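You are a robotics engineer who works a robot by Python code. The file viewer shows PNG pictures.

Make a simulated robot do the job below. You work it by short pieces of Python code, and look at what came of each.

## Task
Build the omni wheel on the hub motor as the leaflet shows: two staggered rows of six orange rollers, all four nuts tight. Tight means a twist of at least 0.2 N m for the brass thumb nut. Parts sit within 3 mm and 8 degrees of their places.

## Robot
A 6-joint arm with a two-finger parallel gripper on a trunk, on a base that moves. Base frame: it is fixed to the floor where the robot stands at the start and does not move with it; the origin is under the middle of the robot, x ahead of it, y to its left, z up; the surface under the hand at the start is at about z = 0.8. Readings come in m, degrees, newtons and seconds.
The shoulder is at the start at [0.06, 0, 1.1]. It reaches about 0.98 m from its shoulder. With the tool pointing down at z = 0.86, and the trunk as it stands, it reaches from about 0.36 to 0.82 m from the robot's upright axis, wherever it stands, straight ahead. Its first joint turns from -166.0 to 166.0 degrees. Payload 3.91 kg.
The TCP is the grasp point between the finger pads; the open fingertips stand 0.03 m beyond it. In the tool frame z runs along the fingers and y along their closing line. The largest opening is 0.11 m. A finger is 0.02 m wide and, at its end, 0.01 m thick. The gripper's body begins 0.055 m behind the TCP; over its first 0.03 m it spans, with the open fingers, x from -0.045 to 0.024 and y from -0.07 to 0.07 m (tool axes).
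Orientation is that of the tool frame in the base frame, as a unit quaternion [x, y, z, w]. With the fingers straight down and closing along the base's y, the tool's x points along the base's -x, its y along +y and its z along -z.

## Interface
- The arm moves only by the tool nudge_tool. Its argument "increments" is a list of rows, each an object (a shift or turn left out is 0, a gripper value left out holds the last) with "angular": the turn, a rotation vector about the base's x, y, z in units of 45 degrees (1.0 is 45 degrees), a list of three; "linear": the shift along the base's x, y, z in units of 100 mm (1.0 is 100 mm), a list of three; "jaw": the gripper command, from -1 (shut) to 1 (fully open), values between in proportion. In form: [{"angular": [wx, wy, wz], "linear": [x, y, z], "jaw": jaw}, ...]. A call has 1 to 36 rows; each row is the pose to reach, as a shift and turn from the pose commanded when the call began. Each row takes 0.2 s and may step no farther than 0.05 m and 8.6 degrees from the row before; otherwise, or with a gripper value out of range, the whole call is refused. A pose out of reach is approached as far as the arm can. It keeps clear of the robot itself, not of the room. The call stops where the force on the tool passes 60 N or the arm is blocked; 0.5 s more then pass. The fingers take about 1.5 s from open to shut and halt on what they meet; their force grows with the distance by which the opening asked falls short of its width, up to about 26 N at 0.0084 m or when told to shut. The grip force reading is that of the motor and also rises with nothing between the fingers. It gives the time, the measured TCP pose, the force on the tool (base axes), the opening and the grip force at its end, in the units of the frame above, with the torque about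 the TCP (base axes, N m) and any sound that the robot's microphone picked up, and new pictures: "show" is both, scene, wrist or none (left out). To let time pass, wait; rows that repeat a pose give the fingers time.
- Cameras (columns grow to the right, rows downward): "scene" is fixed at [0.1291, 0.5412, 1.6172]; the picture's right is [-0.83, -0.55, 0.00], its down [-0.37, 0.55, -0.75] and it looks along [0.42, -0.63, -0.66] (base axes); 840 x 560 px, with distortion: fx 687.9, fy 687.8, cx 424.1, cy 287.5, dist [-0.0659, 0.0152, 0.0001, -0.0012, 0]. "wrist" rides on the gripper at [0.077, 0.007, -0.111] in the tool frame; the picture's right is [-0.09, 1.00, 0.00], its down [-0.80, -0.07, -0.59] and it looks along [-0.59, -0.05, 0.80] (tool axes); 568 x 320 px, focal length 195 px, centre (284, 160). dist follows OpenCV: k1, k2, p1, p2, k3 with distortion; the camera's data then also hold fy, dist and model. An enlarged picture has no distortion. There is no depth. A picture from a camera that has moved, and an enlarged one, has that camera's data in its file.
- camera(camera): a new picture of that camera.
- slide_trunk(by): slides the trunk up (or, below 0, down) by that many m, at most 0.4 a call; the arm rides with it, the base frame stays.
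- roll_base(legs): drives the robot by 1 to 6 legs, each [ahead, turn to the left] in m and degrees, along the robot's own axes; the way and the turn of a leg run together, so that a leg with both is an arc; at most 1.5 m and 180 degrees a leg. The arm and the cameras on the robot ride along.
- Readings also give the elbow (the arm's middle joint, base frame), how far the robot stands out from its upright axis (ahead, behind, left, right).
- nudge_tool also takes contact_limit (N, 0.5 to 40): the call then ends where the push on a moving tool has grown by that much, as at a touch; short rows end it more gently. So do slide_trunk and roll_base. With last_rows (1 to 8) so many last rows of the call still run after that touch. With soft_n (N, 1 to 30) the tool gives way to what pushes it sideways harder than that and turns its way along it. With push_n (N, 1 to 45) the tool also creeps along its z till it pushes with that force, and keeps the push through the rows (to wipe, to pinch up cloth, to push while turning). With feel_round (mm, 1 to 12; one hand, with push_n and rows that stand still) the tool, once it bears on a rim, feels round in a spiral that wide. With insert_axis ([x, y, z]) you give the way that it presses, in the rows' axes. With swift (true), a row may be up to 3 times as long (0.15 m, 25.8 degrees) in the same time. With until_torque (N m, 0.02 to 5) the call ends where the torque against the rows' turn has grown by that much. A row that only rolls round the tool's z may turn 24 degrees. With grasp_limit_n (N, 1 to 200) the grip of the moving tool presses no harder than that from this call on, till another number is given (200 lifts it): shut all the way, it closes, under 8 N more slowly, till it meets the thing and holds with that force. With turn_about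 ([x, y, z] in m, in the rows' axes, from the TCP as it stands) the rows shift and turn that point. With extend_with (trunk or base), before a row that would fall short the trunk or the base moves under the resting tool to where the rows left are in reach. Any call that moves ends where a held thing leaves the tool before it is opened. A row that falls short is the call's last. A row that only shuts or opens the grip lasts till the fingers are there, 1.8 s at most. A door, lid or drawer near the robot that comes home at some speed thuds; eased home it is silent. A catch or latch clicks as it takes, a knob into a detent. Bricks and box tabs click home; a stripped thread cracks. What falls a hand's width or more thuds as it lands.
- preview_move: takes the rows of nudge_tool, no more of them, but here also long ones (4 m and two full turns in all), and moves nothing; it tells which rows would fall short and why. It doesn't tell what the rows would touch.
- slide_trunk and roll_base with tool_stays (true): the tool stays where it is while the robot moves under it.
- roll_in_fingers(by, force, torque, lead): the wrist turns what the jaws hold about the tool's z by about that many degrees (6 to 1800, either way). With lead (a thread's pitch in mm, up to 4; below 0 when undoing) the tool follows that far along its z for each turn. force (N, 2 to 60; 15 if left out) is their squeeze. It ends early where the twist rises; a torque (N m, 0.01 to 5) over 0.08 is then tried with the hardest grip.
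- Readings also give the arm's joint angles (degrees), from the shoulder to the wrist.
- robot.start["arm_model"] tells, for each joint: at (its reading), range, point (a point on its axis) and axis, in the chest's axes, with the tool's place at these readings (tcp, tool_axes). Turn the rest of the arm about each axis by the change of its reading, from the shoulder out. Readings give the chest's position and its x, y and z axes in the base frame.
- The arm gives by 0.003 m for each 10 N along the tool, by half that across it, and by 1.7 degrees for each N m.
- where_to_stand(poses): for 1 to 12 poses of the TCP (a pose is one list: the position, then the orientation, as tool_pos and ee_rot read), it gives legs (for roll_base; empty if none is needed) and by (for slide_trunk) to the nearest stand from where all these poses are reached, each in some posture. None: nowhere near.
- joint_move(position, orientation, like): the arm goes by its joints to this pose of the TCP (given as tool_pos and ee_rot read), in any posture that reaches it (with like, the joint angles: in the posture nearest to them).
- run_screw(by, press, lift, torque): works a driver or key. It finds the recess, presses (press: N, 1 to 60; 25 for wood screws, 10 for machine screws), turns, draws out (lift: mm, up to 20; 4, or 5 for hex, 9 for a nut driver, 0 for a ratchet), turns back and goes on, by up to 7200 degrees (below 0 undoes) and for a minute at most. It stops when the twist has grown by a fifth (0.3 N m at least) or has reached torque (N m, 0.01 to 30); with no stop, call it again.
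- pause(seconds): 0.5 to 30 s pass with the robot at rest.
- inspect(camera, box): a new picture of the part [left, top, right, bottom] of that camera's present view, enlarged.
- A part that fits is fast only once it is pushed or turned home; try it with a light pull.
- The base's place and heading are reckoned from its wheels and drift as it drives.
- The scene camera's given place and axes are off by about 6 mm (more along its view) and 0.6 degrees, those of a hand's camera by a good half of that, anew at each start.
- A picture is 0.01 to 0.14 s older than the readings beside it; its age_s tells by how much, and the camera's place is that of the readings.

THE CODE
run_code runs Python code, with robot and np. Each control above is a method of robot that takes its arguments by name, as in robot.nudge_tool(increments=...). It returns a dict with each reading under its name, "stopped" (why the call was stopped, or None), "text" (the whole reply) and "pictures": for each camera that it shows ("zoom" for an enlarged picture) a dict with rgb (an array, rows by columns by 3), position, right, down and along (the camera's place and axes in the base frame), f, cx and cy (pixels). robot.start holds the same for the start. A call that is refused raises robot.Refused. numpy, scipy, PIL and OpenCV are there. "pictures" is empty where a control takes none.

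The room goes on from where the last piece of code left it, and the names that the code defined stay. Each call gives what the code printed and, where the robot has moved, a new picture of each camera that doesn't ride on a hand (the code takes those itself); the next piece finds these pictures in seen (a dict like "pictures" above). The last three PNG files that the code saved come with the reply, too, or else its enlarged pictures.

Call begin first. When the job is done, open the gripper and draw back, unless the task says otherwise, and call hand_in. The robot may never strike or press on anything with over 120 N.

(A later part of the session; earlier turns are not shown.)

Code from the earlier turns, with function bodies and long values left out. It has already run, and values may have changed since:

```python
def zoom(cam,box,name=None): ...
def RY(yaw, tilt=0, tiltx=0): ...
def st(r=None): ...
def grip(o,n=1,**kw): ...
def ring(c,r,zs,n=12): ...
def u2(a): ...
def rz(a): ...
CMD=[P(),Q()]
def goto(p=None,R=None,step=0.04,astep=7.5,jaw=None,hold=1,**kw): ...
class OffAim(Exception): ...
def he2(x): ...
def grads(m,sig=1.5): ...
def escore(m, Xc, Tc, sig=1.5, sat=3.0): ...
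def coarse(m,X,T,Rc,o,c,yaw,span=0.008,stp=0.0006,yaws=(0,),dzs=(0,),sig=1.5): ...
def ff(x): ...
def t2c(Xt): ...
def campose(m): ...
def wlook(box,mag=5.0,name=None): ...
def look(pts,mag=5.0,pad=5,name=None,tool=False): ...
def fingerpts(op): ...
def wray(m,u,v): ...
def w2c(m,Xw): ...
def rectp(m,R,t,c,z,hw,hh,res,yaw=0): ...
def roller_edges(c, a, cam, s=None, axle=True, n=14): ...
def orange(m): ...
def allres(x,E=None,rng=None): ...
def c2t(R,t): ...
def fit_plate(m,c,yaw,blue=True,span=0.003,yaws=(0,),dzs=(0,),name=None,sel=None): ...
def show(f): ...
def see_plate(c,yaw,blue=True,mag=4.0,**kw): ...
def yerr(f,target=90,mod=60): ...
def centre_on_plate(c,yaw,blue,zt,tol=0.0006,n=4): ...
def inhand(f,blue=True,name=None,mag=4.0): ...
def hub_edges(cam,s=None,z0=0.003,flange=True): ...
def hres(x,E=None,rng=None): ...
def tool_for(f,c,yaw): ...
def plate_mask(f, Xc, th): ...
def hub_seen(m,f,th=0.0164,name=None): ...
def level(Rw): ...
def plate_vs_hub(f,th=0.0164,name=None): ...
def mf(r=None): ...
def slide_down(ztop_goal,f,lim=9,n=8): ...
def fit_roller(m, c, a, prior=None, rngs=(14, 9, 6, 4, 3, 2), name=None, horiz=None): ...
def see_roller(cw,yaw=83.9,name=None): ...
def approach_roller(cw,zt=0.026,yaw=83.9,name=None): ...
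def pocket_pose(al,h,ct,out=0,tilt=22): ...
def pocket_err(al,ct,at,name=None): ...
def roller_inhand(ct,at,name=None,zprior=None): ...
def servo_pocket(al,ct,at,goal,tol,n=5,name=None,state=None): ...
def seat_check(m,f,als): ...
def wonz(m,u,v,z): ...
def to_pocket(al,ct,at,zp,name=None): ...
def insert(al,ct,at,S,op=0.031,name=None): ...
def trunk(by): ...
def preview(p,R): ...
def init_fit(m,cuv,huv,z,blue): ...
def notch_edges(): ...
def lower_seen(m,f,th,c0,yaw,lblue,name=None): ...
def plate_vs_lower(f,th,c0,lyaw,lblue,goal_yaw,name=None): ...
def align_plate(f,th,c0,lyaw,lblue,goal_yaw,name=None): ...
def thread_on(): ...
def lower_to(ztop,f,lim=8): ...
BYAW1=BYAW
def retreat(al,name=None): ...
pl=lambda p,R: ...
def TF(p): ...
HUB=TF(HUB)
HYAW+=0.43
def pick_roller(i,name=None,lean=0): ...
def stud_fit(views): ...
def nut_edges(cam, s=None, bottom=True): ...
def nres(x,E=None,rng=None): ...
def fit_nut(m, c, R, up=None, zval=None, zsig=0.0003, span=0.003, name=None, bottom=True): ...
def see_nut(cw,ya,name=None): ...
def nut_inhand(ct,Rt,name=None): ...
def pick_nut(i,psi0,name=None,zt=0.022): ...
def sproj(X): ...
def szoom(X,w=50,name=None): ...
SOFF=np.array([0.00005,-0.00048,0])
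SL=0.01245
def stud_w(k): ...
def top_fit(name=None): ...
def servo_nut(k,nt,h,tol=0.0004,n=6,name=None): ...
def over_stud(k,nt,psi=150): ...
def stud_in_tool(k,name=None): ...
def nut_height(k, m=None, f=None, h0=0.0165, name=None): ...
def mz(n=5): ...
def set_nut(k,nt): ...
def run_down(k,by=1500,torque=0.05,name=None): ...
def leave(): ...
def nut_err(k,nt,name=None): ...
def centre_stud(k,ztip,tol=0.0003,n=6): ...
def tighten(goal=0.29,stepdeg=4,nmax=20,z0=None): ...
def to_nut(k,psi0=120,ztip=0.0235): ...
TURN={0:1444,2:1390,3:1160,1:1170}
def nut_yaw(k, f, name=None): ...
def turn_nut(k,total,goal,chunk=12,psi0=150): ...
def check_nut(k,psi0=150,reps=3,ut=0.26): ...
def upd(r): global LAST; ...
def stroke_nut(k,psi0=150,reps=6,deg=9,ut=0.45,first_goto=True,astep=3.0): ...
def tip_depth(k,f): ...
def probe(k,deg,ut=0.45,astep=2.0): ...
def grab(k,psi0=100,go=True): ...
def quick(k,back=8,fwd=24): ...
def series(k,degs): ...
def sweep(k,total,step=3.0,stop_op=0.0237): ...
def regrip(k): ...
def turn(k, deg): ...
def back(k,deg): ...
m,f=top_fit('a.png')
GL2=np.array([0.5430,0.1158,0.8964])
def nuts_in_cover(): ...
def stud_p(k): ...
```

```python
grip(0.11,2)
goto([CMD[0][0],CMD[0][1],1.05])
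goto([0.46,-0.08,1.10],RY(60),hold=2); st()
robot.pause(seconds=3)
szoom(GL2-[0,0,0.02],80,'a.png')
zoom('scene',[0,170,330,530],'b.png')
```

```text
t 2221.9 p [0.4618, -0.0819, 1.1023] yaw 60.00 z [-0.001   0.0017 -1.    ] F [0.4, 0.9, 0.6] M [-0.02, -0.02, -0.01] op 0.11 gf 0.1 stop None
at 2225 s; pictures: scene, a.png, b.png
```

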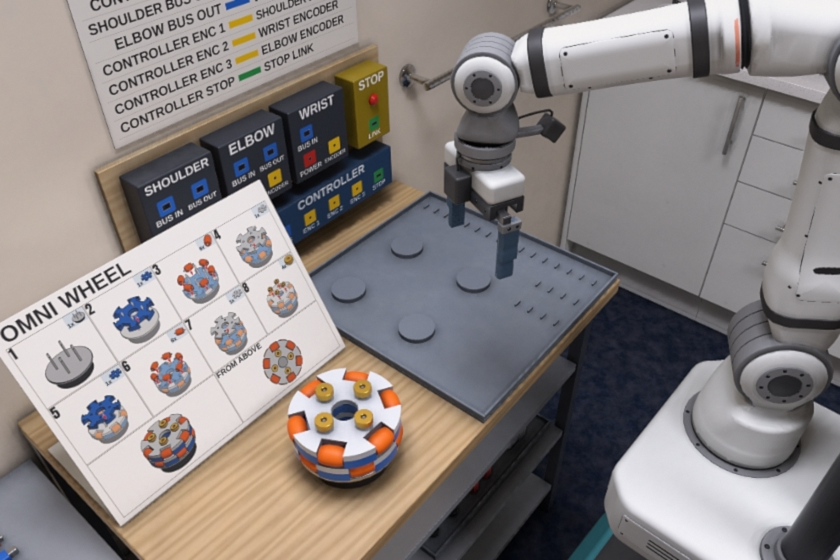

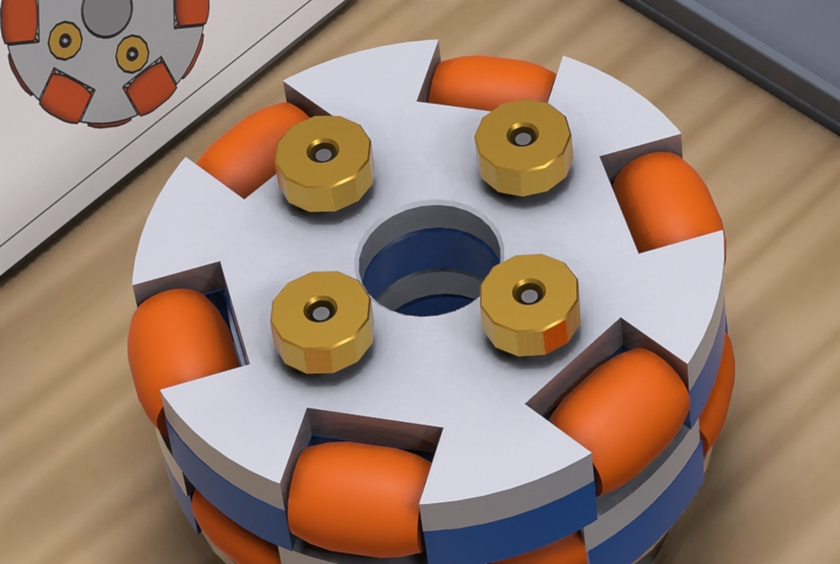

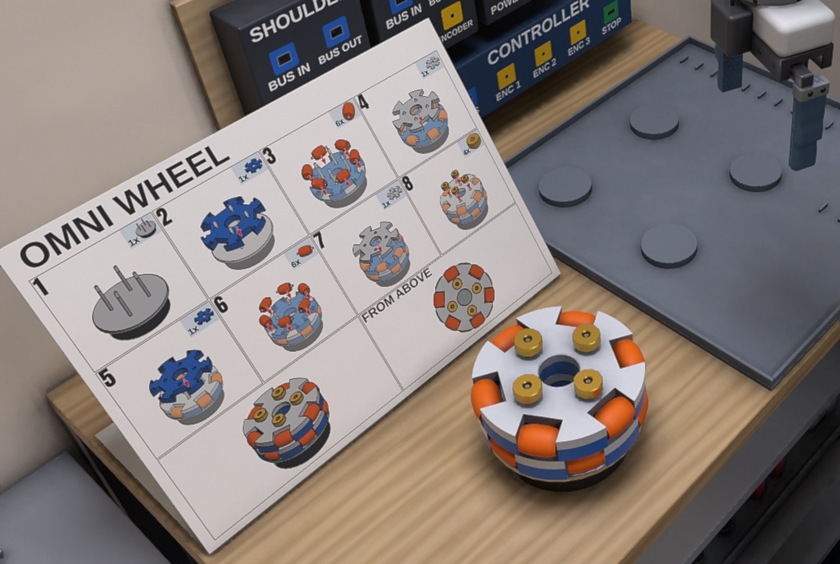

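Request:
hand_in()

```text
Handed in.
```

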